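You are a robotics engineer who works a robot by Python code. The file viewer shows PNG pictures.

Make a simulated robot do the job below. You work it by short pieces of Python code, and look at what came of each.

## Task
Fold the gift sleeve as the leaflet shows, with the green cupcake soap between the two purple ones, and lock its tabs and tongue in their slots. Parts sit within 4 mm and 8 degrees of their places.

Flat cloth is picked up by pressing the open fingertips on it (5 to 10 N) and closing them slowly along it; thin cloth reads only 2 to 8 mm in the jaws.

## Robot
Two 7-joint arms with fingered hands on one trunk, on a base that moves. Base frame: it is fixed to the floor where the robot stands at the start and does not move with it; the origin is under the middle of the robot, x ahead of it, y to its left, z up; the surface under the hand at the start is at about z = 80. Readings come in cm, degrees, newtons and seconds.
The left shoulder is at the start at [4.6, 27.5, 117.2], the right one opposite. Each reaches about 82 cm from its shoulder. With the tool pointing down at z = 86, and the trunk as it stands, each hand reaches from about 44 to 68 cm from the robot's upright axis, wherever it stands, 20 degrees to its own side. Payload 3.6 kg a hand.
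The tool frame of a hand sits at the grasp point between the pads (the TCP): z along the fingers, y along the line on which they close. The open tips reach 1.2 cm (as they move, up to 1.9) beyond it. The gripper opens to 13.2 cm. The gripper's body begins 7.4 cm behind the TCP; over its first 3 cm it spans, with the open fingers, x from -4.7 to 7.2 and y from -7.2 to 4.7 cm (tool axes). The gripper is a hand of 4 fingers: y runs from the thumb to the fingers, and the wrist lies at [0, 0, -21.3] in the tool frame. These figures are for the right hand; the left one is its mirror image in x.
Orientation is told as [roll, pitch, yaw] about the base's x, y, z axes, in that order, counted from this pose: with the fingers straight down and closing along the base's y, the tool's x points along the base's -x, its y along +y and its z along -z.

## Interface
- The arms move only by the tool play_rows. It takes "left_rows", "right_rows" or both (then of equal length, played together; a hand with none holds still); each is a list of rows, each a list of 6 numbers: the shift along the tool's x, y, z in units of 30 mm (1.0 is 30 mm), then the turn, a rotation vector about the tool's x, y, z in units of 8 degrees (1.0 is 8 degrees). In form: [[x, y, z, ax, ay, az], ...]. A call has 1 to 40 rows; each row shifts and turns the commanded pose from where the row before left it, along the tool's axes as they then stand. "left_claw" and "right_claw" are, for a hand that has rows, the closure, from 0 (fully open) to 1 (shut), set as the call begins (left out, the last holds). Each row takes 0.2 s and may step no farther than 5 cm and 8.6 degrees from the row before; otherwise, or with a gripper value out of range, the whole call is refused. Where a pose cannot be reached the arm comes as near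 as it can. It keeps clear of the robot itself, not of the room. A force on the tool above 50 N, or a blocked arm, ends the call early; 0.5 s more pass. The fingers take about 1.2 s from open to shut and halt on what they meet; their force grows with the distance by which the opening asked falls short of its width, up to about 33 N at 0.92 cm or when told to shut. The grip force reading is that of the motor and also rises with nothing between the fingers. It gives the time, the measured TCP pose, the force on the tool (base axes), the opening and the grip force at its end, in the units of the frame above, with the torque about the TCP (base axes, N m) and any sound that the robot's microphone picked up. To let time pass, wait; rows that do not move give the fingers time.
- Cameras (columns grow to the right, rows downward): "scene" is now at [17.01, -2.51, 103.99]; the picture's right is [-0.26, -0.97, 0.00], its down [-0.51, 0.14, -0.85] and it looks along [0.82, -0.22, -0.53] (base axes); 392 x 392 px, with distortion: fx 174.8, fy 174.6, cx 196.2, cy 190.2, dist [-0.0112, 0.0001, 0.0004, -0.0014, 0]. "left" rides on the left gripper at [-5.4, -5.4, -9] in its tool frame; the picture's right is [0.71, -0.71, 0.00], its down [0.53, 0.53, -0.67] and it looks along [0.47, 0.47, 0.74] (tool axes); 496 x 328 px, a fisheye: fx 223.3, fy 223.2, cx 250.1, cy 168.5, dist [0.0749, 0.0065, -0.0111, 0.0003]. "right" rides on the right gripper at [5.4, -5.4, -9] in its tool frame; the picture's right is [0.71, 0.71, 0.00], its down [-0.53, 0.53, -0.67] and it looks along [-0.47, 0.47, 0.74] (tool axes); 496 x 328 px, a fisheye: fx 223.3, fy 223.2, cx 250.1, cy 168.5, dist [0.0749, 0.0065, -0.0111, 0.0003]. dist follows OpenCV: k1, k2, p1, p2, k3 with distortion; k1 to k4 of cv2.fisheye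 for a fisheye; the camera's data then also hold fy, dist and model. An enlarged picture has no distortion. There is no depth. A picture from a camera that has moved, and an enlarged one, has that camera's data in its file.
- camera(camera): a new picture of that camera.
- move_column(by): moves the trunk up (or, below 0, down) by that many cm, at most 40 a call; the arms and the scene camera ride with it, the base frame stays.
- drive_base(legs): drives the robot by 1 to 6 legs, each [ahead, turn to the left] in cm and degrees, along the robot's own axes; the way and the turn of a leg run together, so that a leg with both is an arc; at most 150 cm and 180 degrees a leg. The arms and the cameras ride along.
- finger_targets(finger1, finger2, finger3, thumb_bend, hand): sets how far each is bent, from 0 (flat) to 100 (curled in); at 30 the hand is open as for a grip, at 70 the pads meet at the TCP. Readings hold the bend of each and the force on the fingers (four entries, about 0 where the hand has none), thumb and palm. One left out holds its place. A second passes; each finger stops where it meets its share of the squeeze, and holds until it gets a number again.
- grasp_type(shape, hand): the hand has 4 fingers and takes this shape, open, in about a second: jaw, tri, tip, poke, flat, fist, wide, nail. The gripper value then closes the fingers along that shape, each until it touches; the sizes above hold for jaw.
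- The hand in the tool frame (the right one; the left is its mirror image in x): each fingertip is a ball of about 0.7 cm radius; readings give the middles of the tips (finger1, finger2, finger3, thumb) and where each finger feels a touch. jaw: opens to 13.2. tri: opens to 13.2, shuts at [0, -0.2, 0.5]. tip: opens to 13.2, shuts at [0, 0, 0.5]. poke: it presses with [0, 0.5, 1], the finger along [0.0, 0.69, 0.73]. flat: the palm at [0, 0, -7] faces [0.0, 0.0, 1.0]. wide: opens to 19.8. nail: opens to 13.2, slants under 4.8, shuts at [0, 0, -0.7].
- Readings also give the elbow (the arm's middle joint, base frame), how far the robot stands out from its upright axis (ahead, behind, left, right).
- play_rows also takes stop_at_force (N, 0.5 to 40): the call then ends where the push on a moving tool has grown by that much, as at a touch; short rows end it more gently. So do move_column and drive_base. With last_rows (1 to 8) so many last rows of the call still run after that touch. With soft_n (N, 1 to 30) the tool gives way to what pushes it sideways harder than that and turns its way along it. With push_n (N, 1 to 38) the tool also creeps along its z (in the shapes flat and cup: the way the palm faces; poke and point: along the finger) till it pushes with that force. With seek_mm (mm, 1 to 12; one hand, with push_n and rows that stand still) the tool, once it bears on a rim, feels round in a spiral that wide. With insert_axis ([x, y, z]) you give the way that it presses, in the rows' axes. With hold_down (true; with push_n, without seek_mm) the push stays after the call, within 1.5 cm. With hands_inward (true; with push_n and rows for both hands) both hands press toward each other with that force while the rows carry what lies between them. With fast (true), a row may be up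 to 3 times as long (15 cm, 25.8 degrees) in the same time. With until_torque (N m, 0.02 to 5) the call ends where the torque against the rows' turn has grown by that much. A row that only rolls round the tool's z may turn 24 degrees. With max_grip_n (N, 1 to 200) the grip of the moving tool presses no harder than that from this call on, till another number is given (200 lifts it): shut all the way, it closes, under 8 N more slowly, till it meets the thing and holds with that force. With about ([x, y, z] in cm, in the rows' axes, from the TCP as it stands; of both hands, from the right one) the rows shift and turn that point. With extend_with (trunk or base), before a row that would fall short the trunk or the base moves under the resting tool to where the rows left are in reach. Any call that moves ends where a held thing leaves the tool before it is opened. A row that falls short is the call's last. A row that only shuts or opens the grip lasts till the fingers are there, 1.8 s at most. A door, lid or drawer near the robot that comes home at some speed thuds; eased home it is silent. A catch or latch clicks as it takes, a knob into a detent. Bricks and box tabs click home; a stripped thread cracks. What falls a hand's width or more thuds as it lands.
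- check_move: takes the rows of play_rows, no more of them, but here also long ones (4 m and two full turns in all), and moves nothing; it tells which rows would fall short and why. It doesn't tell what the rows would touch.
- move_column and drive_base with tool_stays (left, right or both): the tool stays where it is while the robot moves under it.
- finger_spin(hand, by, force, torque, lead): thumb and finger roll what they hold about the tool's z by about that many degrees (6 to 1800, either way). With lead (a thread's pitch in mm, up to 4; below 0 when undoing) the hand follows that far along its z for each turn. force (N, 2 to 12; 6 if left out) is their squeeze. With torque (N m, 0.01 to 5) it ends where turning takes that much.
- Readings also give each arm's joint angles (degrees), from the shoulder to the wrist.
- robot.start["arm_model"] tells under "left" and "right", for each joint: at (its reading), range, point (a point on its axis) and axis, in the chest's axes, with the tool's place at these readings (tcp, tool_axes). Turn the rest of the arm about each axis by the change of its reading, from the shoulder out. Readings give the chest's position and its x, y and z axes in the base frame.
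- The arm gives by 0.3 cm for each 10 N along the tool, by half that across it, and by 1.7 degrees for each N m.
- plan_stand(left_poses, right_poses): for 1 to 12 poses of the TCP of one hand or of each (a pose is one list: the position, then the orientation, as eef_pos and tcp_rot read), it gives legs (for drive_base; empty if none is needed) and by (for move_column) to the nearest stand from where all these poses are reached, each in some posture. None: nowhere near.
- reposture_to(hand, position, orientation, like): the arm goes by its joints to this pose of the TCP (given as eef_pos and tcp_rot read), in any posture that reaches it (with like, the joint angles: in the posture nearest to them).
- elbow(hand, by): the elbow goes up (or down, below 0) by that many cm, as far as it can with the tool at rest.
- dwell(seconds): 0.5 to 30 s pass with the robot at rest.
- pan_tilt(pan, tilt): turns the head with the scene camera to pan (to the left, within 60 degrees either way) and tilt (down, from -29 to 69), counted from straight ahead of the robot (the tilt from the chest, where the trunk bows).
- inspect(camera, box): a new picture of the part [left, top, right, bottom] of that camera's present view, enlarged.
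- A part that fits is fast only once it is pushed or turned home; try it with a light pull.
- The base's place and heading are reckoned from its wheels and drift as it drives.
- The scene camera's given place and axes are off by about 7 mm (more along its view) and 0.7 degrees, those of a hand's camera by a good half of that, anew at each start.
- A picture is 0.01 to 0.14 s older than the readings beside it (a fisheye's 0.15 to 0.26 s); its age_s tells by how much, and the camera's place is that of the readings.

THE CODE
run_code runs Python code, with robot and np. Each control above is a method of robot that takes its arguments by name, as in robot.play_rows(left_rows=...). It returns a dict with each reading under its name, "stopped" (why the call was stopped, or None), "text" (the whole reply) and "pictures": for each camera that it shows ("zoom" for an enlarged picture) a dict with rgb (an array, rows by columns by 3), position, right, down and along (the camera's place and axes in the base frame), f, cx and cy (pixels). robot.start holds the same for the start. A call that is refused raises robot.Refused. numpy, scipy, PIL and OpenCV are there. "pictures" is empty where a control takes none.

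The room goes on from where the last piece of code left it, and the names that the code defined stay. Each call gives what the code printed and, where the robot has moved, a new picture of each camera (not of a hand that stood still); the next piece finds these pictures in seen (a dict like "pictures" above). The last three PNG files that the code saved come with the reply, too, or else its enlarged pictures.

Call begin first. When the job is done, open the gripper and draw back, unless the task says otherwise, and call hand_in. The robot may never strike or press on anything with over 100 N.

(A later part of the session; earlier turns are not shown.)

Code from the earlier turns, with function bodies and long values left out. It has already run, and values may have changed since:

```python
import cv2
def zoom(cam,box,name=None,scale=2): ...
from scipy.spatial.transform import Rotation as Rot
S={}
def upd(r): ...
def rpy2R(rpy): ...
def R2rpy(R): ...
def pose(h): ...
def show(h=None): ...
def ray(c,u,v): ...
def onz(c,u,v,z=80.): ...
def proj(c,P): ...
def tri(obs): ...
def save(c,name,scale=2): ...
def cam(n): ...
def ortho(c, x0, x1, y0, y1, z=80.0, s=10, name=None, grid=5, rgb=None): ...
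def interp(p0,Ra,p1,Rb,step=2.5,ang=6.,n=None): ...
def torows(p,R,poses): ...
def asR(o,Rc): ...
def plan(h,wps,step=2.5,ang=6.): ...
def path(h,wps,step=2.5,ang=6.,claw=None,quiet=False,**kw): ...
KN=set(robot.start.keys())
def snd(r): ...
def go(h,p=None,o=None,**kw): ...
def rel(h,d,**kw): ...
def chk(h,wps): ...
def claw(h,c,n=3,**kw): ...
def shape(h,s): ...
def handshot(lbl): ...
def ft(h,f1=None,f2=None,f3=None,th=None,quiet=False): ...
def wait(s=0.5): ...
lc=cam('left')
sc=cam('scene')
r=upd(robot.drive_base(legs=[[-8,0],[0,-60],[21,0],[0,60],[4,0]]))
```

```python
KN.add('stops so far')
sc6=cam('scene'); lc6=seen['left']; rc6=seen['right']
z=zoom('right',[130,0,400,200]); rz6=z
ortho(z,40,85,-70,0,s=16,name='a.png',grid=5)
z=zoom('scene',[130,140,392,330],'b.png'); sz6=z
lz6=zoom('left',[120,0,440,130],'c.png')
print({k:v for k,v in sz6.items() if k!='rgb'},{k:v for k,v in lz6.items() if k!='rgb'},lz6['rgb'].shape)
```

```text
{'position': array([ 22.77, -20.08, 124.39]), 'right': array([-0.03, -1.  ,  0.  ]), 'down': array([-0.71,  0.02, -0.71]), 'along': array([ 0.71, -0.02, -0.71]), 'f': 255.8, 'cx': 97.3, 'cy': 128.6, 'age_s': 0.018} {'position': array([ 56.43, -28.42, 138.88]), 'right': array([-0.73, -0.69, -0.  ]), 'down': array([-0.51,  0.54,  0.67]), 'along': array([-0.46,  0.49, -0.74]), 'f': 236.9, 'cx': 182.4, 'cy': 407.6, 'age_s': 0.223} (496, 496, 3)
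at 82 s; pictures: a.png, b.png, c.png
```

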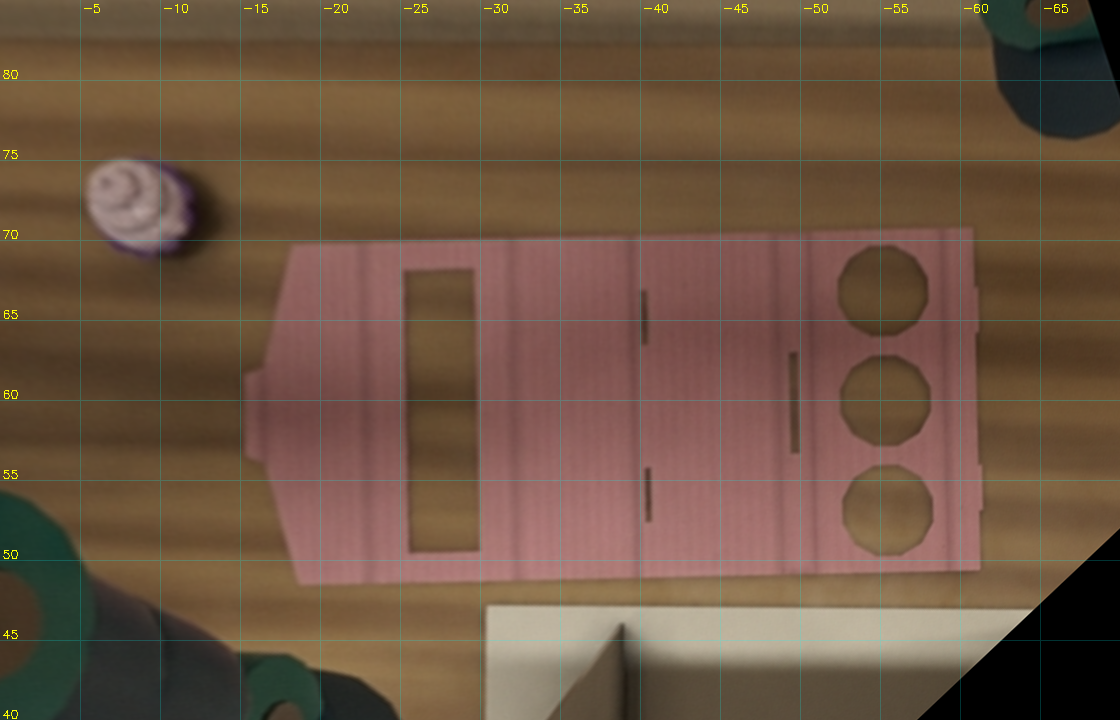

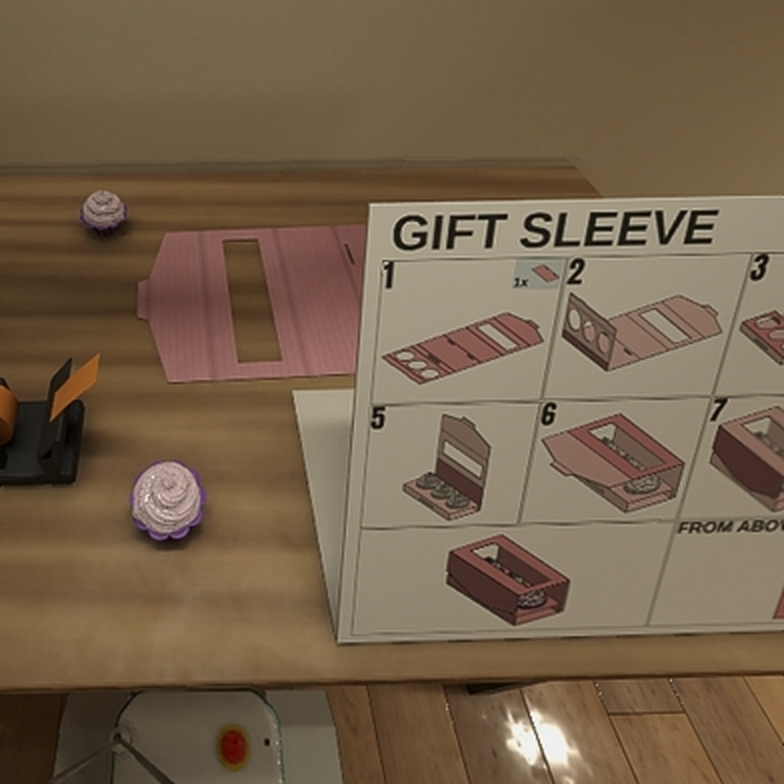

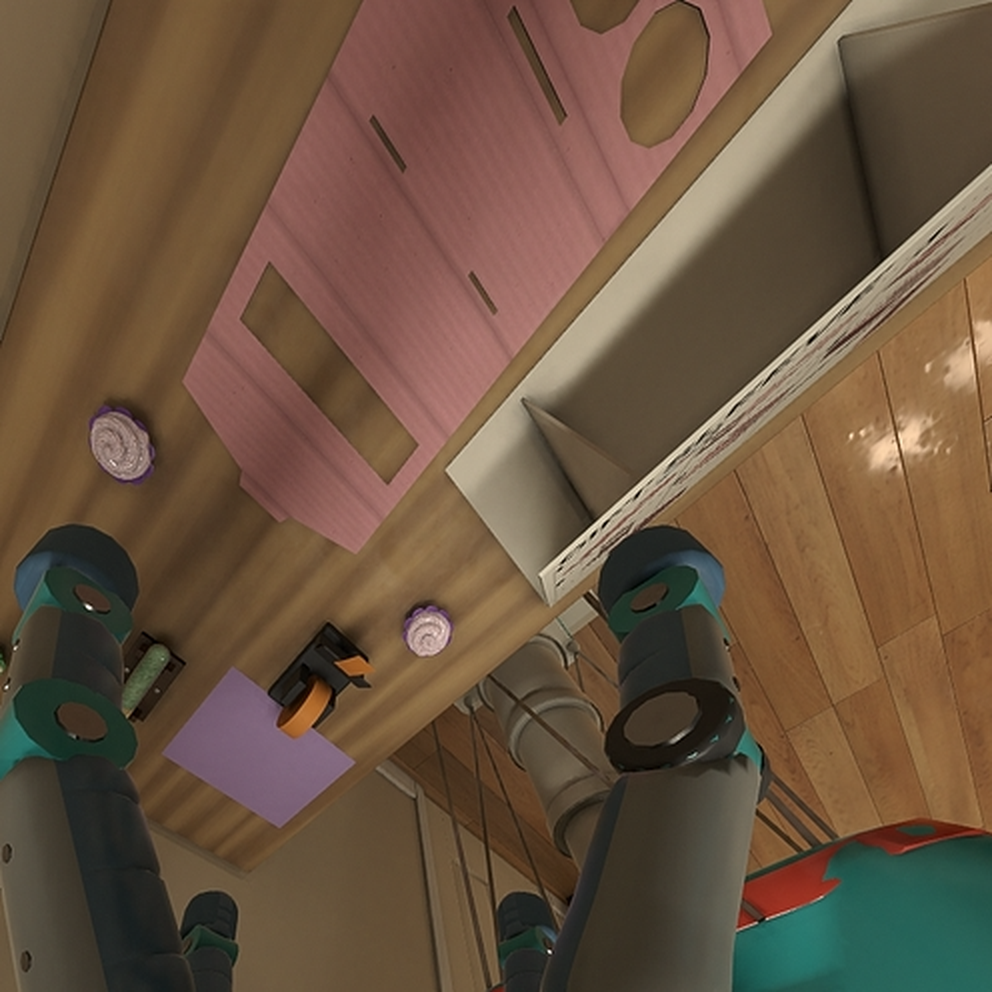

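```python
Pl,e=tri([(sz6,370/2,203/2),(lz6,540/2,573/2),(rc6,352,50)]); print('leaflet TL',Pl,e)
LF=dict(x0=28.0,z0=80.,x1=43.9,z1=107.3,y0=-69.,y1=-30.2)
def d_leaf(P):
    P=np.atleast_2d(P); a=np.array([LF['x0'],LF['z0']]); b=np.array([LF['x1'],LF['z1']])
    q=P[:,[0,2]]; t=np.clip((q-a)@(b-a)/((b-a)@(b-a)),0,1); dxz=np.linalg.norm(q-a-t[:,None]*(b-a),axis=1)
    dy=np.maximum(np.maximum(LF['y0']-P[:,1],P[:,1]-LF['y1']),0)
    d1=np.hypot(dxz,dy)
    # struts: from (46.5,80) to (38,98) at y -38.7..-60
    a=np.array([46.5,80]); b=np.array([38.,98]); t=np.clip((q-a)@(b-a)/((b-a)@(b-a)),0,1); dxz=np.linalg.norm(q-a-t[:,None]*(b-a),axis=1)
    dy=np.maximum(np.maximum(-61-P[:,1],P[:,1]+38.3),0)
    return np.minimum(d1,np.hypot(dxz,dy))
def d_box(P,lo,hi):
    P=np.atleast_2d(P); return np.linalg.norm(np.maximum(np.maximum(np.array(lo)-P,P-np.array(hi)),0),axis=1)
def shoulder(h):
    A=np.array(S['chest axes']); return np.array(S['chest position'])+A.T@np.array([3.8,27.7*(1 if h=='left' else -1),2.2])
def handpts(h,p,R):
    sx=1 if h=='right' else -1
    pts=[(p+R@[0,0,-z],4.6) for z in np.arange(8,22.1,2)]+[(p+R@[5.6*sx,-5.6,-10],2.2)]
    for t,b in zip(S[h+'_fingertips'],[[3.5*sx,0,-7],[0,3.5,-7],[-3.5*sx,0,-7],[0,-3.5,-7]]):
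        t=np.array(t);b=np.array(b); u=b*[1,1,0]/3.5
        k=b+4.2*(u*np.sin(np.radians(np.clip((t@u)*5,0,48)))+np.array([0,0,1])*np.cos(np.radians(np.clip((t@u)*5,0,48))))
        pts+=[(p+R@t,0.8),(p+R@k,0.9)]
    return pts
def clear(h,p=None,R=None,el=None,arm=True):
    if p is None: p,R=pose(h)
    if el is None: el=np.array(S[h+'_elbow'])
    w=p+R@[0,0,-21.3]; sh=shoulder(h)
    parts={'hand':handpts(h,p,R)}
    if arm: parts.update({'fore':[(w+(el-w)*t,4.6+1.0*t) for t in np.linspace(0,1,12)],'upper':[(el+(sh-el)*t,5.8) for t in np.linspace(0,1,10)]})
    out={}
    for k,v in parts.items():
        P=np.array([a for a,b in v]); r=np.array([b for a,b in v])
        out[k+'-leaf']=(d_leaf(P)-r).min(); out[k+'-wall']=min((84-P[:,0]-r).min(),(37.5-P[:,1]-r).min())
        out[k+'-disp']=(d_box(P,[38,-13,80],[46.5,4,92])-r).min(); out[k+'-rack']=(d_box(P,[56,5,80],[70,22,86.5])-r).min()
    k=min(out,key=out.get); return round(float(out[k]),1),k
def show(h=None):
    for hh in ([h] if h else ['left','right']):
        print(hh,'pos',S[hh+'_eef_pos'],'rot',S[hh+'_tcp_rot'],'F',S[hh+'_contact_force'],'w',S[hh+'_grip_width'],'ff',S[hh+'_finger forces'],'elb',S[hh+'_elbow'],'clr',clear(hh))
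    if S.get('stopped'): print('STOPPED',S.get('stopped'))
class Halt(Exception): pass
def sgo(h,p=None,o=None,chunk=3,minc=1.5,step=2.0,ang=6.,quiet=False,fix=True,**kw):
    p0,Ra=pose(h); p1=p0 if p is None else np.array(p,float); Rb=asR(o,Ra)
    poses=interp(p0,Ra,p1,Rb,step,ang)
    c0=clear(h,arm=False)[0]
    for q,Q in poses:
        c=clear(h,q,Q,arm=False)
        if c[0]<min(minc,c0-0.2): raise Halt('hand path too near %s at %s'%(c,q))
    rows=torows(p0,Ra,poses); last=clear(h)[0]; i=0
    while i<len(rows):
        n=chunk if last<9 else 2*chunk
        if last<4: n=1
        r=upd(robot.play_rows(**{h+'_rows':rows[i:i+n]},**kw)); snd(r); i+=n
        c=clear(h)
        if r['stopped']: show(h); raise Halt(r['stopped'])
        if c[0]<minc and c[0]<last-0.05: show(h); raise Halt('near %s'%(c,))
        last=c[0]
    if fix:
        pc,Rc=pose(h); e=np.linalg.norm(pc-p1); ea=np.degrees(Rot.from_matrix(Rc.T@Rb).magnitude())
        if e>1.5 or ea>4: show(h); raise Halt('fell short %.1f %.1f'%(e,ea))
        if e>0.12 or ea>0.6:
            r=upd(robot.play_rows(**{h+'_rows':torows(pc,Rc,[(p1,Rb)])+[[0]*6]})); snd(r)
    if not quiet: show(h)
views=[]
def addview(n,ctr=(59.5,-40,80),half=110):
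    c=cam(n); u,v=proj(c,[ctr])[0]; H,W=c['rgb'].shape[:2]
    u=np.clip(u,half*0.6,W-half*0.6); v=np.clip(v,half*0.6,H-half*0.6)
    z=zoom(n,[max(0,u-half),max(0,v-half),min(W,u+half),min(H,v+half)])
    views.append((n,z)); return z
views=[('right',rz6),('left',lz6),('scene',sz6)]
sgo('left',[54,-10,128],[0,0,0])
upd(robot.move_column(by=-10)); show()
shape('right','wide'); wait(1)
sgo('right',[58,-52,113],[0,0,0]); addview('right',half=100)
sgo('right',[60,-50,112],[0,0,45]); addview('right',half=100)
sgo('right',[62,-42,113],[0,0,90]); addview('right',half=100)
save(np.hstack([v[1]['rgb'] for v in views[-3:]]),'a.png',1)
```

```text
leaflet TL [ 43.06 -32.27 104.81] [3.0, 2.72, 4.65]
left pos [53.88, -9.9, 127.95] rot [-0.1, -0.1, 0.4] F [0.7, -0.1, -0.5] w 13.05 ff [0.0, 0.1, 0.0, 0.0, 0.0, 0.1] elb [41.06, 16.01, 145.54] clr (15.7, 'upper-wall')
left pos [53.84, -9.84, 118.13] rot [-0.1, -0.1, 0.3] F [-0.7, -0.2, 0.0] w 13.05 ff [0.0, 0.0, 0.0, 0.0, 0.0, 0.0] elb [41.29, 15.67, 134.89] clr (16.0, 'upper-wall')
right pos [54.01, -46.89, 117.98] rot [0.3, 0.1, -1.7] F [0.0, -0.8, 0.0] w 13.2 ff [0.0, 0.1, 0.0, 0.0, 0.0, 0.0] elb [35.17, -66.38, 128.33] clr (9.8, 'hand-leaf')
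right wide tips [[10.28, -0.03, -1.63], [-0.02, 10.27, -1.67], [-10.41, 0.01, -1.75], [0.0, -10.38, -1.79]] bend [0.0, 0.0, 0.0, 2.0] w 19.47
right pos [58.0, -51.86, 112.97] rot [-0.2, 0.1, 0.0] F [0.4, 0.3, -0.2] w 19.63 ff [0.0, 0.0, 0.0, 0.1, 0.1, 0.1] elb [34.1, -67.54, 129.25] clr (7.5, 'hand-leaf')
right pos [60.01, -49.99, 112.08] rot [-0.1, 0.0, 44.6] F [-0.6, -0.4, 0.7] w 19.64 ff [0.0, 0.0, 0.1, 0.1, 0.0, 0.0] elb [35.79, -65.17, 128.54] clr (10.1, 'hand-leaf')
right pos [62.1, -42.01, 113.05] rot [-0.2, 0.0, 90.1] F [0.8, -1.2, -0.2] w 19.64 ff [0.0, 0.0, 0.0, 0.0, 0.1, 0.1] elb [39.08, -58.89, 129.57] clr (10.0, 'hand-leaf')
at 97 s; pictures: scene, right, left, a.png
```

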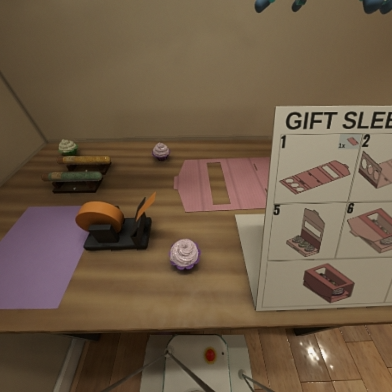

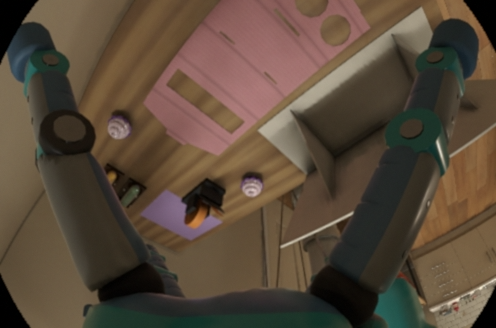

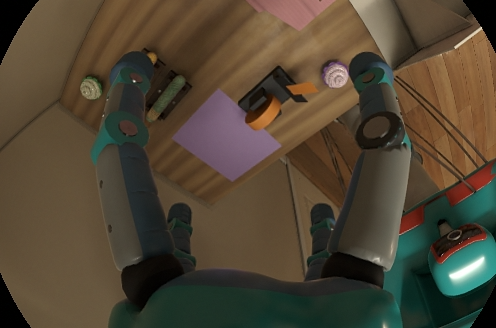

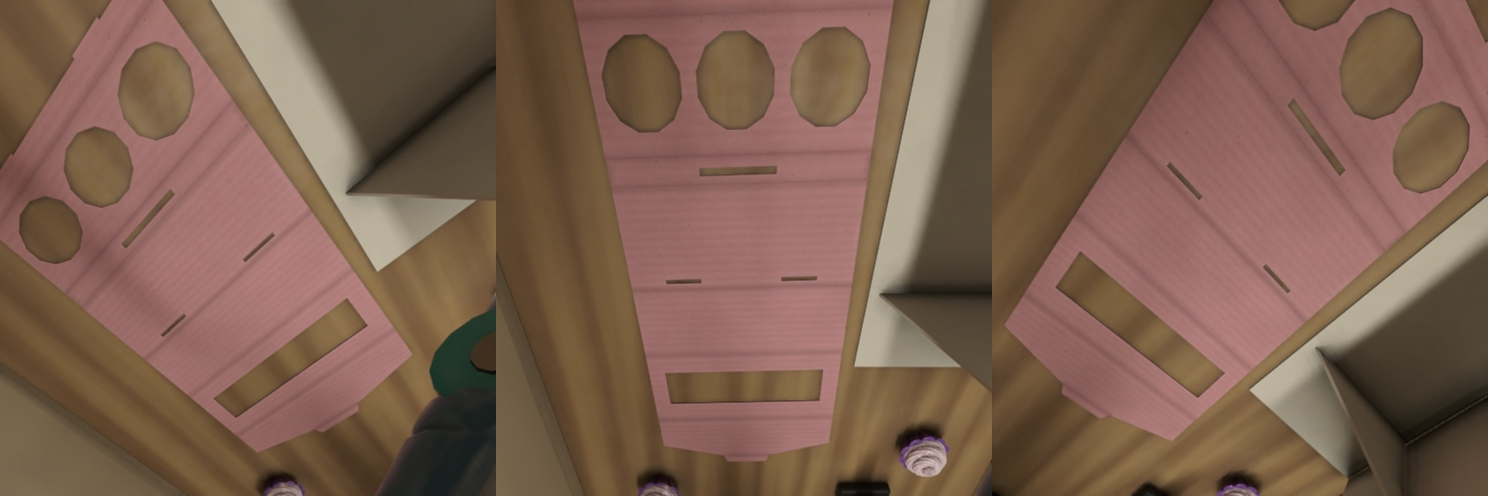

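```python
sgo('right',[60,-45,110],[0,0,-45]); addview('right',half=100)
sgo('right',[62,-58,104],[0,0,20]); addview('right',ctr=(60,-52,80),half=90)
hi1=views[-1][1]
sgo('right',[62,-32,102],[0,0,20]); addview('right',ctr=(60,-25,80),half=90)
hi2=views[-1][1]
sgo('right',[58,-56,116],[0,0,0])
shape('left','wide'); wait(1)
sgo('left',[60,-22,112],[0,0,0]); addview('left',ctr=(60,-28,80),half=100)
sgo('left',[60,-22,112],[0,0,-60]); addview('left',ctr=(60,-28,80),half=100)
sgo('left',[60,-18,108],[0,0,-120]); addview('left',ctr=(60,-28,80),half=100)
addview('scene',ctr=(60,-25,80),half=50)
save(np.vstack([np.hstack([v[1]['rgb'] for v in views[-7:-4]]),np.hstack([v[1]['rgb'] for v in views[-4:-1]])]),'a.png',1)
```

```text
right pos [60.07, -45.01, 110.02] rot [0.1, -0.1, -45.1] F [0.2, 0.0, -0.4] w 19.64 ff [0.1, 0.0, 0.1, 0.0, 0.0, 0.0] elb [37.55, -62.46, 126.99] clr (9.0, 'hand-leaf')
right pos [61.85, -57.88, 104.11] rot [-0.1, 0.2, 19.5] F [0.5, 0.0, -0.7] w 19.64 ff [0.0, 0.1, 0.0, 0.0, 0.1, 0.0] elb [34.36, -66.44, 125.43] clr (7.5, 'hand-leaf')
right pos [61.92, -31.98, 101.97] rot [0.1, -0.4, 20.1] F [0.2, -0.5, -0.3] w 19.64 ff [0.0, 0.0, 0.1, 0.0, 0.1, 0.1] elb [40.36, -51.79, 123.57] clr (8.3, 'hand-leaf')
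right pos [58.15, -56.01, 116.02] rot [-0.2, -0.1, -0.1] F [-1.1, 0.5, -0.1] w 19.64 ff [0.0, 0.1, 0.1, 0.1, 0.0, 0.1] elb [32.6, -68.42, 130.53] clr (10.3, 'hand-leaf')
left wide tips [[-10.43, -0.01, -1.65], [0.0, 10.22, -1.62], [10.32, -0.05, -1.59], [0.08, -10.4, -1.77]] bend [0.0, 0.0, 0.0, 2.0] w 19.4
left pos [59.89, -22.0, 112.25] rot [0.0, 0.1, -0.2] F [0.1, 1.0, 0.6] w 19.56 ff [0.1, 0.1, 0.1, 0.0, 0.1, 0.2] elb [41.92, 0.88, 131.7] clr (11.2, 'hand-leaf')
left pos [59.91, -21.97, 111.88] rot [0.3, -0.1, -60.0] F [0.2, -0.5, -0.1] w 19.56 ff [0.0, 0.0, 0.0, 0.1, 0.0, 0.1] elb [41.68, 0.41, 131.46] clr (9.0, 'hand-leaf')
left pos [60.0, -17.95, 108.06] rot [0.2, 0.1, -120.0] F [-0.4, 0.6, 0.8] w 19.56 ff [0.1, 0.0, 0.1, 0.0, 0.0, 0.1] elb [42.38, 5.45, 129.61] clr (10.9, 'hand-leaf')
at 132 s; pictures: scene, right, left, a.png
```

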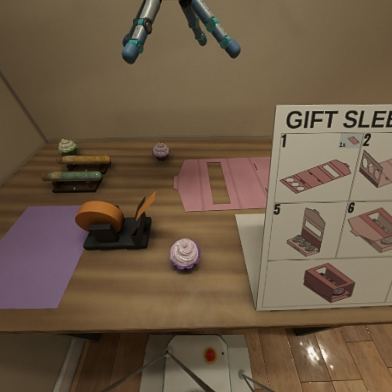

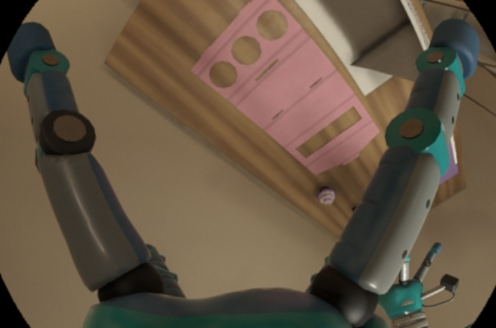

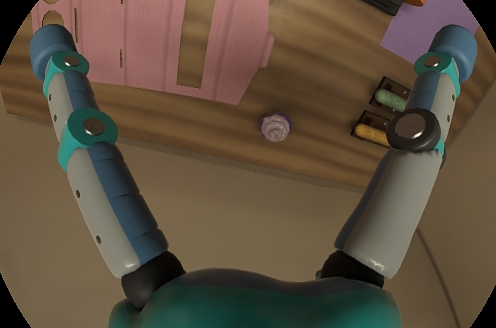

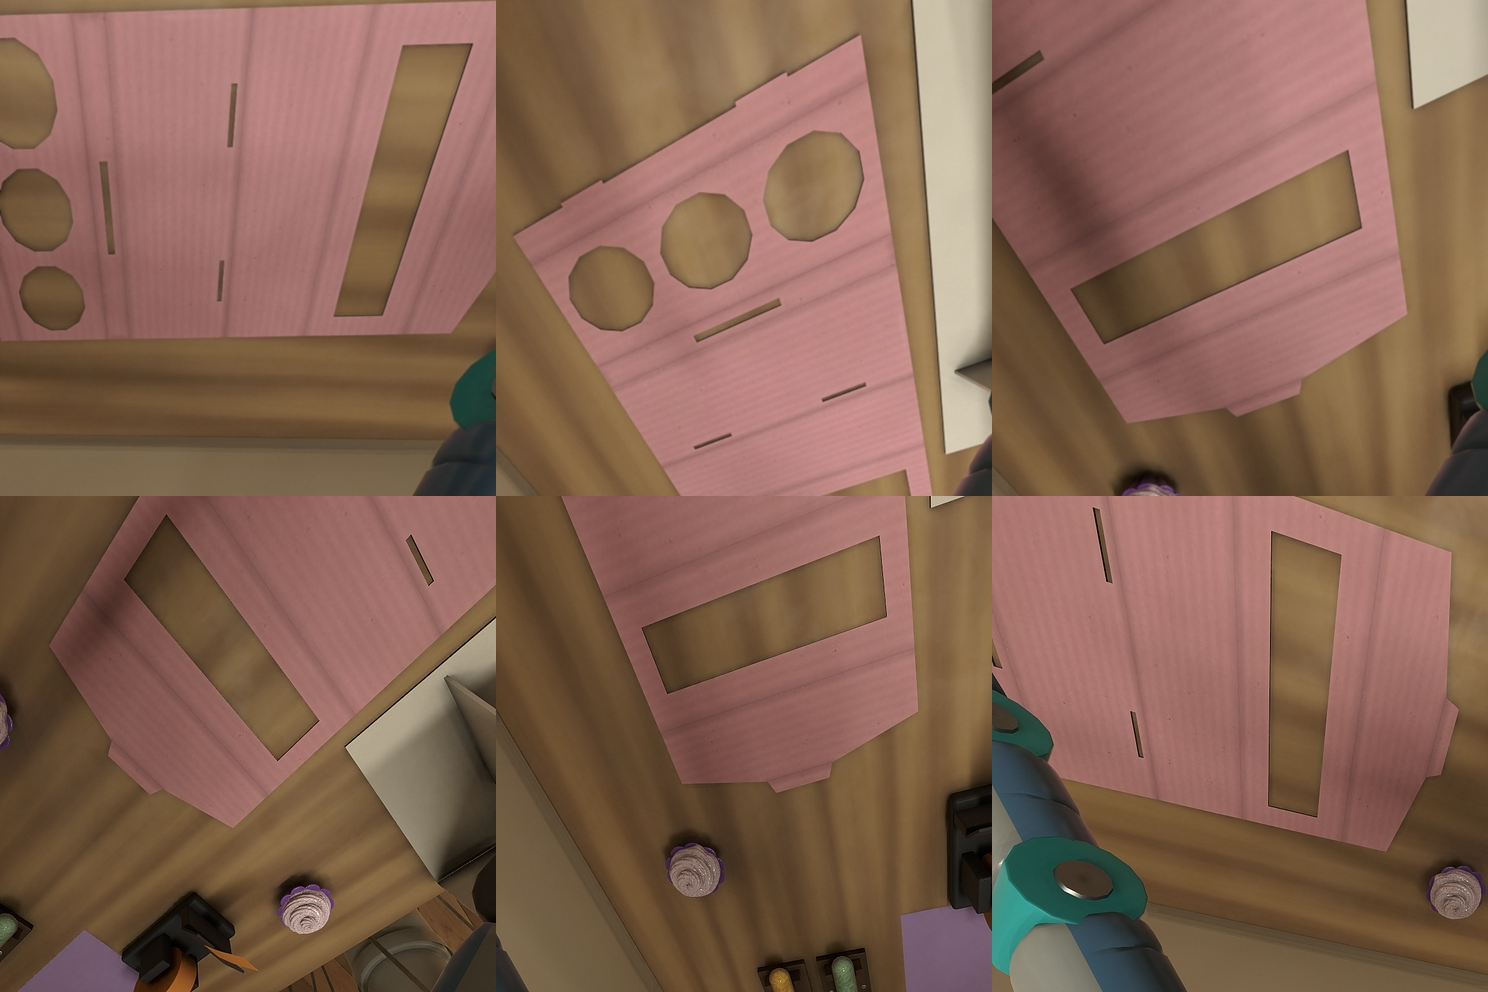

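```python
from scipy.optimize import least_squares
def pinkm(im):
    f=im.astype(np.float32); m=(f[...,0]+f[...,2]-2*f[...,1])/(f.sum(-1)+1); return np.clip((m+0.01)/0.12,0,1)
X0,X1,Y0,Y1,SS=44,76,-66,-10,20
T=pinkm(ortho(hi1,X0,X1,Y0,Y1,s=SS,grid=0)); T=pinkm(ortho(rz6,X0,X1,Y0,Y1,s=SS,grid=0))
feat=[(69.75,-18.2),(48.5,-18.7),(68.1,-25.2),(68.25,-29.6),(50.45,-25.5),(50.55,-30),(61.7,-15.8),(56.3,-15.9),(66.9,-40.3),(63.5,-40.3),(55.8,-40.5),(52.4,-40.5),(63,-49.6),(56.7,-49.7),(70.8,-60.8),(49.4,-61.2),(63.4,-55.2),(56.6,-55.4)]
obs=[]
for vi,(n,z) in enumerate(views):
    im=ortho(z,X0,X1,Y0,Y1,s=SS,grid=0); M=pinkm(im); valid=im.sum(-1)>0
    cnt=0
    for fi,(x,y) in enumerate(feat):
        r=int(round((X1-x)*SS)); c=int(round((Y1-y)*SS)); hw=18 if fi<16 else 45; sr=30 if n!='scene' else 50
        if r-hw-sr<0 or c-hw-sr<0: continue
        t=T[r-hw:r+hw+1,c-hw:c+hw+1]; w=M[r-hw-sr:r+hw+sr+1,c-hw-sr:c+hw+sr+1]
        R_=cv2.matchTemplate(w,t,cv2.TM_CCOEFF_NORMED); i,j=np.unravel_index(R_.argmax(),R_.shape)
        if R_[i,j]<0.86 or i in(0,R_.shape[0]-1) or j in (0,R_.shape[1]-1): continue
        rr,cc=r+i-sr,c+j-sr
        if not valid[rr-hw-2:rr+hw+3,cc-hw-2:cc+hw+3].all(): continue
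        di=0.5*(R_[i-1,j]-R_[i+1,j])/(R_[i-1,j]-2*R_[i,j]+R_[i+1,j]); dj=0.5*(R_[i,j-1]-R_[i,j+1])/(R_[i,j-1]-2*R_[i,j]+R_[i,j+1])
        P=[X1-(rr+di)/SS,Y1-(cc+dj)/SS,80]; u,v=proj(z,[P])[0]; obs.append((vi,fi,u,v)); cnt+=1
    print(vi,n,cnt,end='; ')
CAL={k:np.zeros(6) for k in ['left','right','scene']}
def corr(c,n,x=None):
    if c.get('cal'): return c
    x=CAL[n] if x is None else x
    A=np.stack([c['right'],c['down'],c['along']],1); U,_,Vt=np.linalg.svd(A); A=U@Vt
    d=dict(c); d['position']=np.array(c['position'])+A@x[:3]; B=A@Rot.from_rotvec(np.radians(x[3:])).as_matrix()
    d['right'],d['down'],d['along']=B[:,0],B[:,1],B[:,2]; d['cal']=True; return d
names=['left','right','scene']
def res(x):
    zt=x[18]; P=x[19:].reshape(-1,2); cs=[corr(z,n,x[6*names.index(n):6*names.index(n)+6]) for n,z in views]
    out=[]
    for vi,fi,u,v in obs: out+=list((onz(cs[vi],u,v,zt)[:2]-P[fi])/0.07)
    out+=list(x[0:3]/0.4)+list(x[3:6]/0.4)+list(x[6:9]/0.4)+list(x[9:12]/0.4)+list(x[12:15]/0.7)+list(x[15:18]/0.7)
    out+=list((P-np.array(feat)).ravel()/5)
    return np.array(out)
x0=np.r_[np.zeros(18),80,np.array(feat).ravel()]
sol=least_squares(res,x0,loss='soft_l1'); x=sol.x
print('\n',x[:18].reshape(3,6),'z',x[18]); print(x[19:].reshape(-1,2))
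rr=res(x)[:2*len(obs)].reshape(-1,2)*0.07
for vi in range(len(views)):
    m=[i for i,o in enumerate(obs) if o[0]==vi]
    if m: print(vi,views[vi][0],rr[m].mean(0),np.abs(rr[m]).max())
```

```text
0 right 18; 1 left 10; 2 scene 7; 3 right 14; 4 right 13; 5 right 11; 6 right 8; 7 right 6; 8 right 9; 9 left 7; 10 left 8; 11 left 9; 12 scene 5; 
 [[ 0.24  0.48 -0.49  0.96 -0.7  -0.05]
 [ 0.27 -0.27 -0.15 -0.71 -0.15  0.15]
 [-0.11  0.53  0.31 -0.38  0.26  0.45]] z 80.21728710141075
[[ 70.12 -17.71]
 [ 48.88 -18.19]
 [ 68.58 -24.69]
 [ 68.69 -29.25]
 [ 50.74 -24.93]
 [ 50.79 -29.6 ]
 [ 62.1  -15.33]
 [ 56.7  -15.45]
 [ 67.24 -39.95]
 [ 63.62 -39.92]
 [ 55.95 -40.08]
 [ 52.55 -40.08]
 [ 63.29 -49.23]
 [ 56.75 -49.3 ]
 [ 70.83 -60.39]
 [ 49.4  -60.69]
 [ 63.44 -54.82]
 [ 56.68 -54.99]]
0 right [-0.06  0.01] 0.21371677610858342
1 left [-0.02  0.01] 0.05111339800011905
2 scene [-0.42 -0.25] 3.169808675118773
3 right [ 0.24 -0.15] 0.3259231737199997
4 right [-0.17  0.06] 0.2646860433471545
5 right [0.1 0. ] 0.2060361965613211
6 right [-0.01  0.06] 0.08554778630693959
7 right [-0.04 -0.06] 0.1367561627769618
8 right [0.02 0.04] 0.10250194485675479
9 left [0.   0.06] 0.14707921841845106
10 left [-0.15 -0.32] 0.44054198189280847
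11 left [ 0.07 -0.01] 0.12776349203031856
12 scene [0.01 0.  ] 0.08844372179940763
at 132 s; pictures: none, as the robot has not moved
```

```python
for i,n in enumerate(names): CAL[n]=x[6*i:6*i+6].copy()
_cam=cam; _zoom=zoom
def cam(n): return corr(robot.camera(camera=n)['pictures'][n],n)
def zoom(n,box,name=None,scale=2):
    z=corr(robot.inspect(camera=n,box=[int(b) for b in box])['pictures']['zoom'],n)
    if name: save(z,name,scale)
    return z
def look(n,P,half=60,name=None,scale=2):
    c=cam(n); u,v=proj(c,[P])[0]; H,W=c['rgb'].shape[:2]
    u=np.clip(u,half,W-half); v=np.clip(v,half,H-half)
    return zoom(n,[u-half,v-half,u+half,v+half],name,scale)
h1=corr(hi1,'right'); h2=corr(hi2,'right')
ortho(h1,47,73,-63,-36,z=80.2,s=40,name='a.png',grid=1)
ortho(corr(views[11][1],'left'),47,76,-42,-5,z=80.2,s=30,name='b.png',grid=1)
zs=look('scene',(71.5,-10,83),half=16); zl=look('left',(71.5,-10,83),half=30); zr=look('right',(71.5,-10,83),half=25)
save(np.hstack([cv2.resize(z['rgb'],(496,496)) for z in (zs,zl,zr)]),'c.png',1)
```

```text
at 132 s; pictures: a.png, b.png, c.png
```

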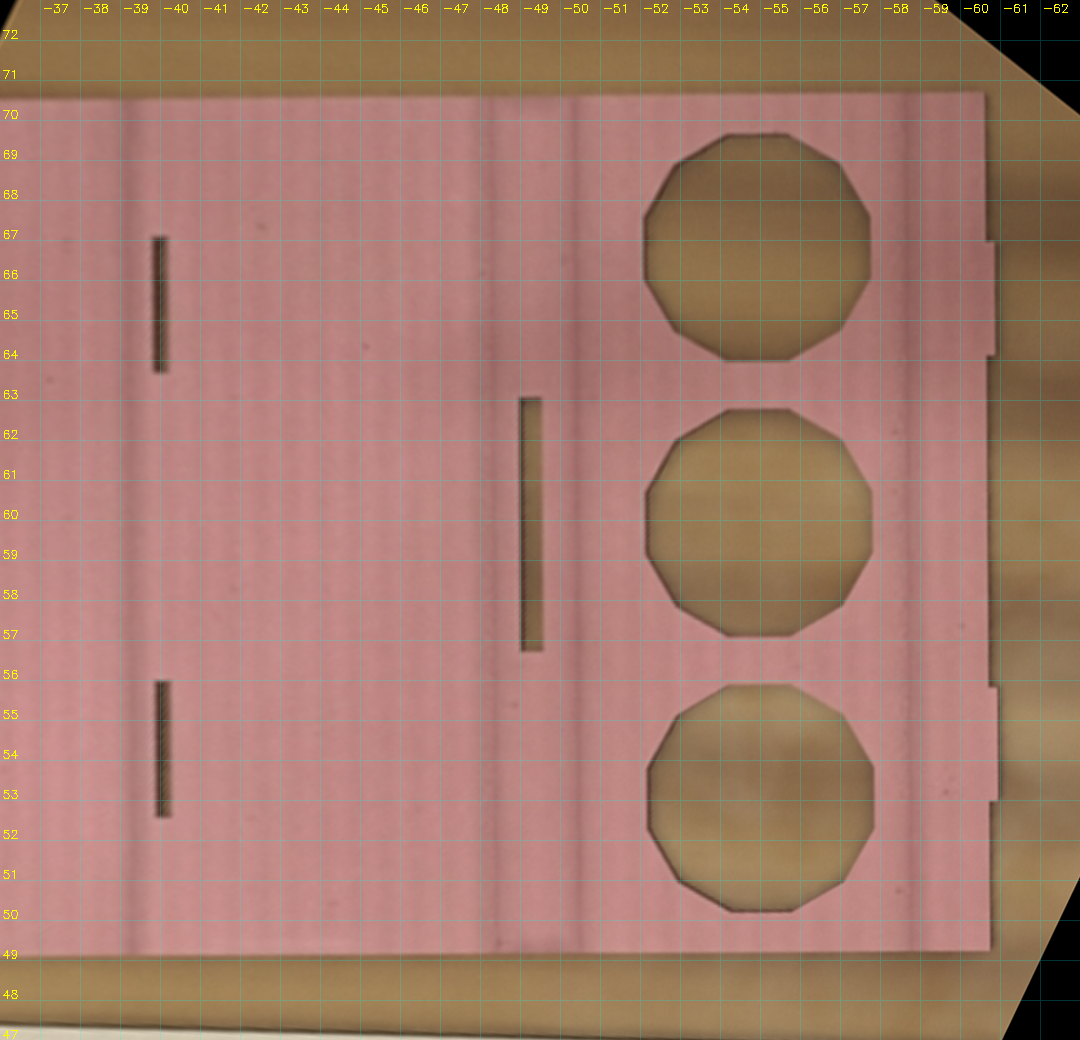

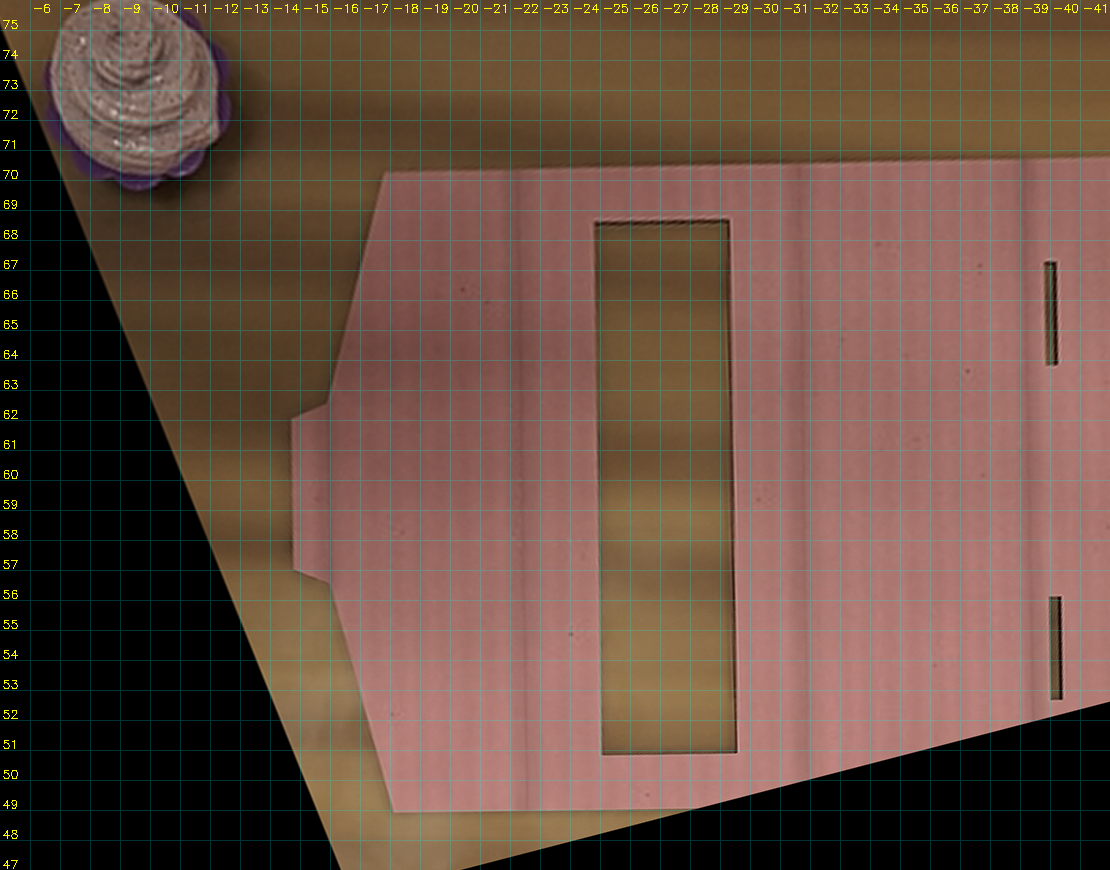

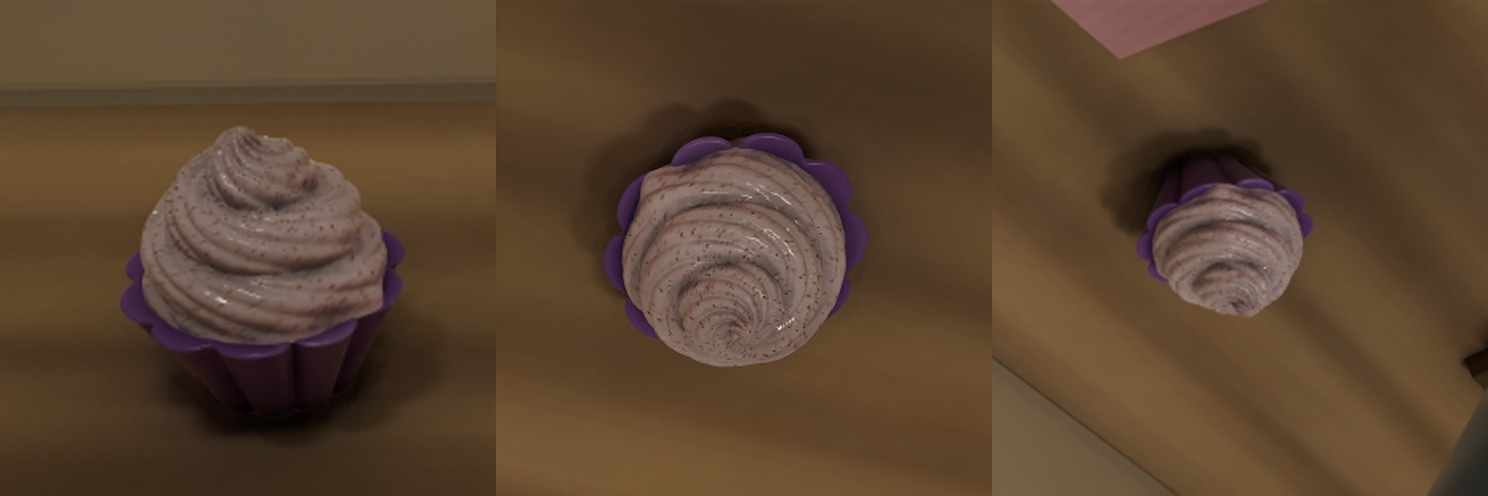

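```python
Pc,e=tri([(zs,236*392/496,127*392/496),(zl,735-496,335),(zr,1243-992,312)]); print('cupcake tip',Pc,e)
sgo('left',[52,-5,115],[0,0,-30])
shape('right','jaw')
sgo('right',[60,-44,106],[0,0,0]); print(S['right_joint angles'])
r=upd(robot.elbow(hand='right',by=25)); snd(r); show('right'); print(S['right_joint angles'],S['chest position'])
sgo('right',[60,-44,100],[0,0,0]); print(S['right_joint angles'])
sgo('right',[60,-44,95],[0,0,0]); print(S['right_joint angles'])
```

```text
cupcake tip [ 71.77 -10.24  85.97] [0.11, 0.15, 0.09]
left pos [52.15, -5.04, 115.0] rot [-0.1, 0.5, -30.1] F [0.2, -0.1, -0.1] w 19.56 ff [0.0, 0.0, 0.1, 0.0, 0.0, 0.1] elb [39.79, 20.75, 133.89] clr (10.9, 'upper-wall')
right jaw tips [[6.99, 0.0, 0.83], [-0.03, 7.41, 0.49], [-7.59, 0.07, 0.44], [-0.01, -7.3, 0.55]] bend [30.0, 29.0, 28.0, 12.0] w 13.18
right pos [59.87, -43.89, 106.02] rot [-0.2, -0.1, -0.1] F [0.0, 0.4, 0.3] w 13.14 ff [0.0, 0.0, 0.0, 0.0, 0.0, 0.0] elb [37.18, -61.81, 125.05] clr (8.1, 'hand-leaf')
[72.5, 44.6, -59.8, 78.6, 81.5, -95.1, -45.2]
  extra: {'right hand out of reach, approached as far as the arm can': 'row 1'}
right pos [59.84, -44.04, 105.98] rot [0.3, 0.1, -0.1] F [-0.6, 0.6, 0.5] w 13.14 ff [0.0, 0.1, 0.1, 0.0, 0.0, 0.0] elb [37.39, -52.48, 143.88] clr (8.1, 'hand-leaf')
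[116.7, 36.4, -140.8, 78.1, 146.4, -50.6, -65.2] [6.75, -19.59, 127.43]
right pos [59.99, -44.07, 100.04] rot [0.0, 0.1, 0.1] F [-0.3, 0.1, -0.3] w 13.14 ff [0.0, 0.1, 0.1, 0.0, 0.0, 0.0] elb [39.12, -54.54, 138.95] clr (8.7, 'hand-leaf')
[106.2, 37.1, -132.6, 75.7, 133.7, -49.4, -58.6]
right pos [59.9, -43.91, 95.12] rot [0.0, 0.1, 0.1] F [0.3, 0.0, -0.2] w 13.14 ff [0.0, 0.0, 0.0, 0.1, 0.1, 0.0] elb [39.76, -55.48, 134.07] clr (8.5, 'hand-leaf')
[96.8, 37.2, -124.7, 72.8, 122.7, -49.9, -53.8]
at 148 s; pictures: scene, right, left
```

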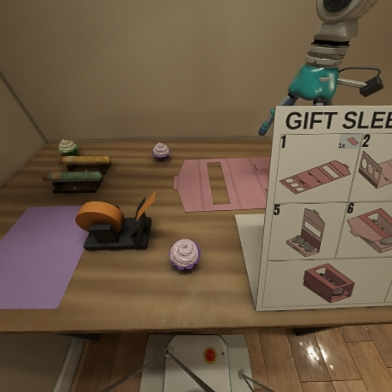

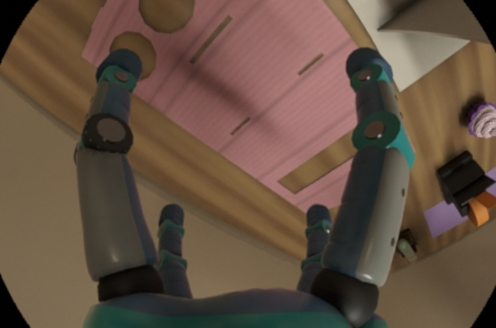

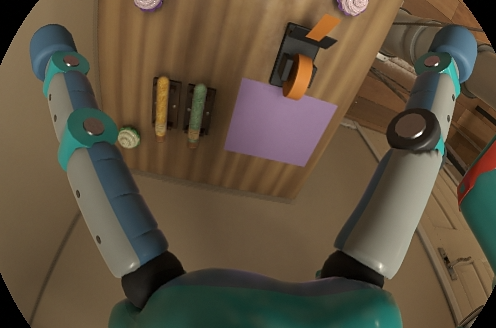

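```python
claw('right',0.55,n=4); print(S['right_fingertips'])
r=upd(robot.move_column(by=-5)); show()
sgo('right',[60,-43.8,84],[0,0,0])
def touch(h,d,f=3.,step=0.15,quiet=False):
    p,R=pose(h); d=np.array(d,float); n=int(np.ceil(np.linalg.norm(d)/step)); n=min(n,40)
    rows=torows(p,R,interp(p,R,p+d,R,n=n))
    r=upd(robot.play_rows(**{h+'_rows':rows},stop_at_force=f)); snd(r)
    if not quiet: show(h)
    return r
def tips(h):
    p,R=pose(h); return np.array([p+R@np.array(t) for t in S[h+'_fingertips']])
touch('right',[0,0,-3.5],f=4); print(tips('right'))
wait(); print(S['right_mean force'],S['right_finger forces'])
```

```text
right pos [59.89, -43.91, 95.13] rot [0.0, 0.1, 0.1] F [-0.1, -0.6, -0.1] w 5.89 ff [0.0, 0.0, 0.0, 0.0, 0.0, 0.0] elb [39.76, -55.48, 134.07] clr (8.4, 'hand-leaf')
[[3.65, 0.06, 0.57], [-0.01, 3.63, 0.52], [-3.59, -0.05, 0.61], [-0.01, -3.66, 0.51]]
left pos [52.02, -5.11, 110.18] rot [-0.1, 0.4, -30.1] F [-0.2, 0.1, -0.2] w 19.56 ff [0.0, 0.0, 0.1, 0.0, 0.1, 0.0] elb [40.14, 20.92, 126.85] clr (10.8, 'upper-wall')
right pos [59.95, -44.1, 90.17] rot [-0.1, -0.3, 0.0] F [-0.2, 1.1, 0.0] w 5.88 ff [0.0, 0.1, 0.0, 0.0, 0.0, 0.1] elb [37.57, -61.31, 117.89] clr (3.2, 'fore-leaf')
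right pos [59.97, -43.93, 86.99] rot [0.0, -0.3, 0.0] F [-0.3, 0.4, 1.1] w 5.88 ff [0.0, 0.0, 0.0, 0.0, 0.1, 0.0] elb [37.26, -60.66, 116.43] clr (1.1, 'fore-leaf')
Traceback (most recent call last):
  File "code21", line 4, in <module>
    sgo('right',[60,-43.8,84],[0,0,0])
    ~~~^^^^^^^^^^^^^^^^^^^^^^^^^^^^^^^
  File "code16", line 56, in sgo
    if c[0]<minc and c[0]<last-0.05: show(h); raise Halt('near %s'%(c,))
                                              ^^^^^^^^^^^^^^^^^^^^^^^^^^
Halt: near (1.1, 'fore-leaf')
at 153 s; pictures: scene, right, left
```

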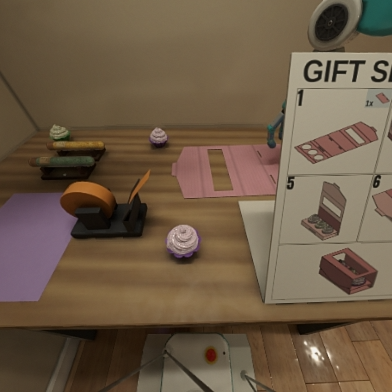

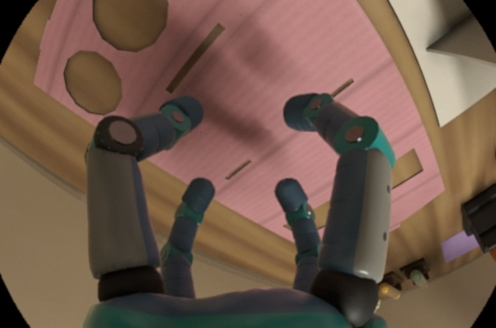

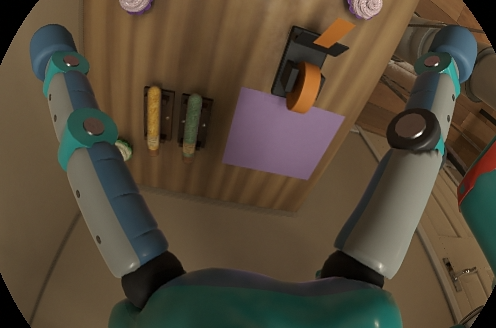

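```python
def elb(h,by=25):
    r=upd(robot.elbow(hand=h,by=by)); show(h); print(S[h+'_joint angles'])
elb('right')
sgo('right',[60,-43.8,84],[0,0,0])
def touch(h,d,f=3.,step=0.15,quiet=False):
    p,R=pose(h); d=np.array(d,float); n=int(np.ceil(np.linalg.norm(d)/step)); n=min(n,40)
    rows=torows(p,R,interp(p,R,p+d,R,n=n))
    r=upd(robot.play_rows(**{h+'_rows':rows},stop_at_force=f)); snd(r)
    if not quiet: show(h)
    return r
def tips(h):
    p,R=pose(h); return np.array([p+R@np.array(t) for t in S[h+'_fingertips']])
if clear('right')[0]>4:
    touch('right',[0,0,-3.5],f=4); print(tips('right'))
    wait(); print(S['right_mean force'],S['right_finger forces'])
```

```text
right pos [59.96, -43.98, 87.02] rot [-0.1, 0.2, 0.0] F [-0.6, 0.3, 0.1] w 5.88 ff [0.0, 0.0, 0.0, 0.0, 0.0, 0.1] elb [40.56, -54.24, 127.4] clr (7.1, 'fore-leaf')
[91.0, 31.9, -127.4, 66.1, 124.7, -45.6, -56.2]
right pos [59.95, -43.83, 83.96] rot [0.1, -0.3, -0.1] F [-0.5, 0.6, 0.1] w 5.88 ff [0.0, 0.0, 0.0, 0.0, 0.0, 0.0] elb [40.53, -53.62, 124.66] clr (4.8, 'fore-leaf')
  extra: {'right_touch': [[3.64, 0.0, 1.3], None, None, None], 'stopped in row 20 (right hand)': "the force on the tool changed by as much as was asked; the commanded pose now lies on the row's line, as far along as the tool got"}
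right pos [59.91, -43.88, 81.56] rot [0.1, -0.3, -0.1] F [0.1, -0.7, 2.9] w 5.88 ff [2.4, 0.1, 0.1, 0.1, 0.0, 0.1] elb [40.52, -53.61, 122.42] clr (3.1, 'fore-leaf')
STOPPED stopped in row 20 (right hand): the force on the tool changed by as much as was asked; the commanded pose now lies on the row's line, as far along as the tool got
[[ 56.26 -43.81  80.97]
 [ 59.95 -40.19  81.11]
 [ 63.5  -43.94  80.97]
 [ 59.92 -47.54  81.04]]
  extra: {'right_touch': [[3.54, 0.01, 1.33], None, None, None]}
[0.17, -0.34, 2.25] [1.8, 0.0, 0.1, 0.0, 0.0, 0.0]
at 161 s; pictures: scene, right
```

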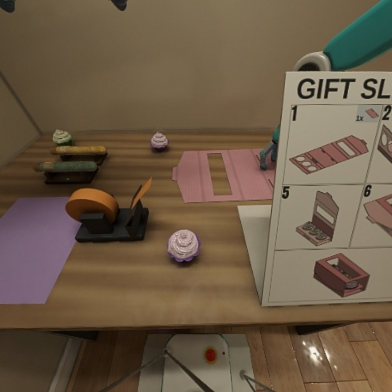

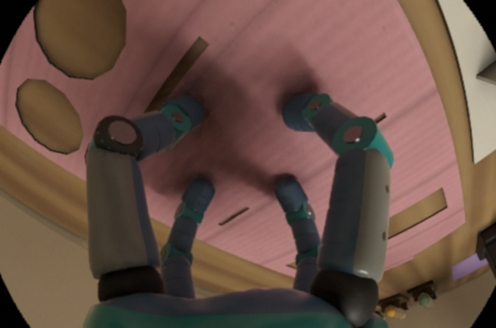

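```python
KN.update(['right_touch','left_touch'])
def slide(h,d,f=8,step=0.6,pre=0,**kw):
    p,R=pose(h); d=np.array(d,float)
    rows=[[0]*6]*pre+torows(p,R,interp(p,R,p+d,R,step=step))
    r=upd(robot.play_rows(**{h+'_rows':rows},push_n=f,**kw)); snd(r); show(h); return r
elb('right',5)
slide('right',[-0.8,3,0],pre=4)
slide('right',[0,3,0])
c=cam('right'); ortho(c,44,76,-62,-5,z=80.2,s=20,name='a.png',grid=1)
```

```text
right pos [59.89, -43.87, 81.53] rot [0.1, -0.3, -0.1] F [-0.6, 0.2, 1.1] w 5.94 ff [0.5, 0.4, 0.2, 0.1, 0.0, 0.0] elb [41.05, -51.06, 124.49] clr (4.1, 'fore-leaf')
[89.8, 24.6, -138.2, 60.4, 138.5, -38.7, -63.5]
right pos [59.23, -41.06, 81.43] rot [0.1, -0.3, -0.1] F [-0.2, -2.2, 7.6] w 5.86 ff [4.8, 2.9, 0.4, 0.0, 0.0, 0.0] elb [41.36, -49.28, 123.99] clr (3.7, 'fore-leaf')
right pos [59.26, -38.06, 81.55] rot [0.0, 0.0, 0.1] F [-0.3, -4.1, 8.1] w 5.96 ff [8.1, 0.4, 0.0, 0.0, 0.0, 0.0] elb [41.23, -47.3, 123.62] clr (3.7, 'fore-leaf')
at 166 s; pictures: scene, right, a.png
```

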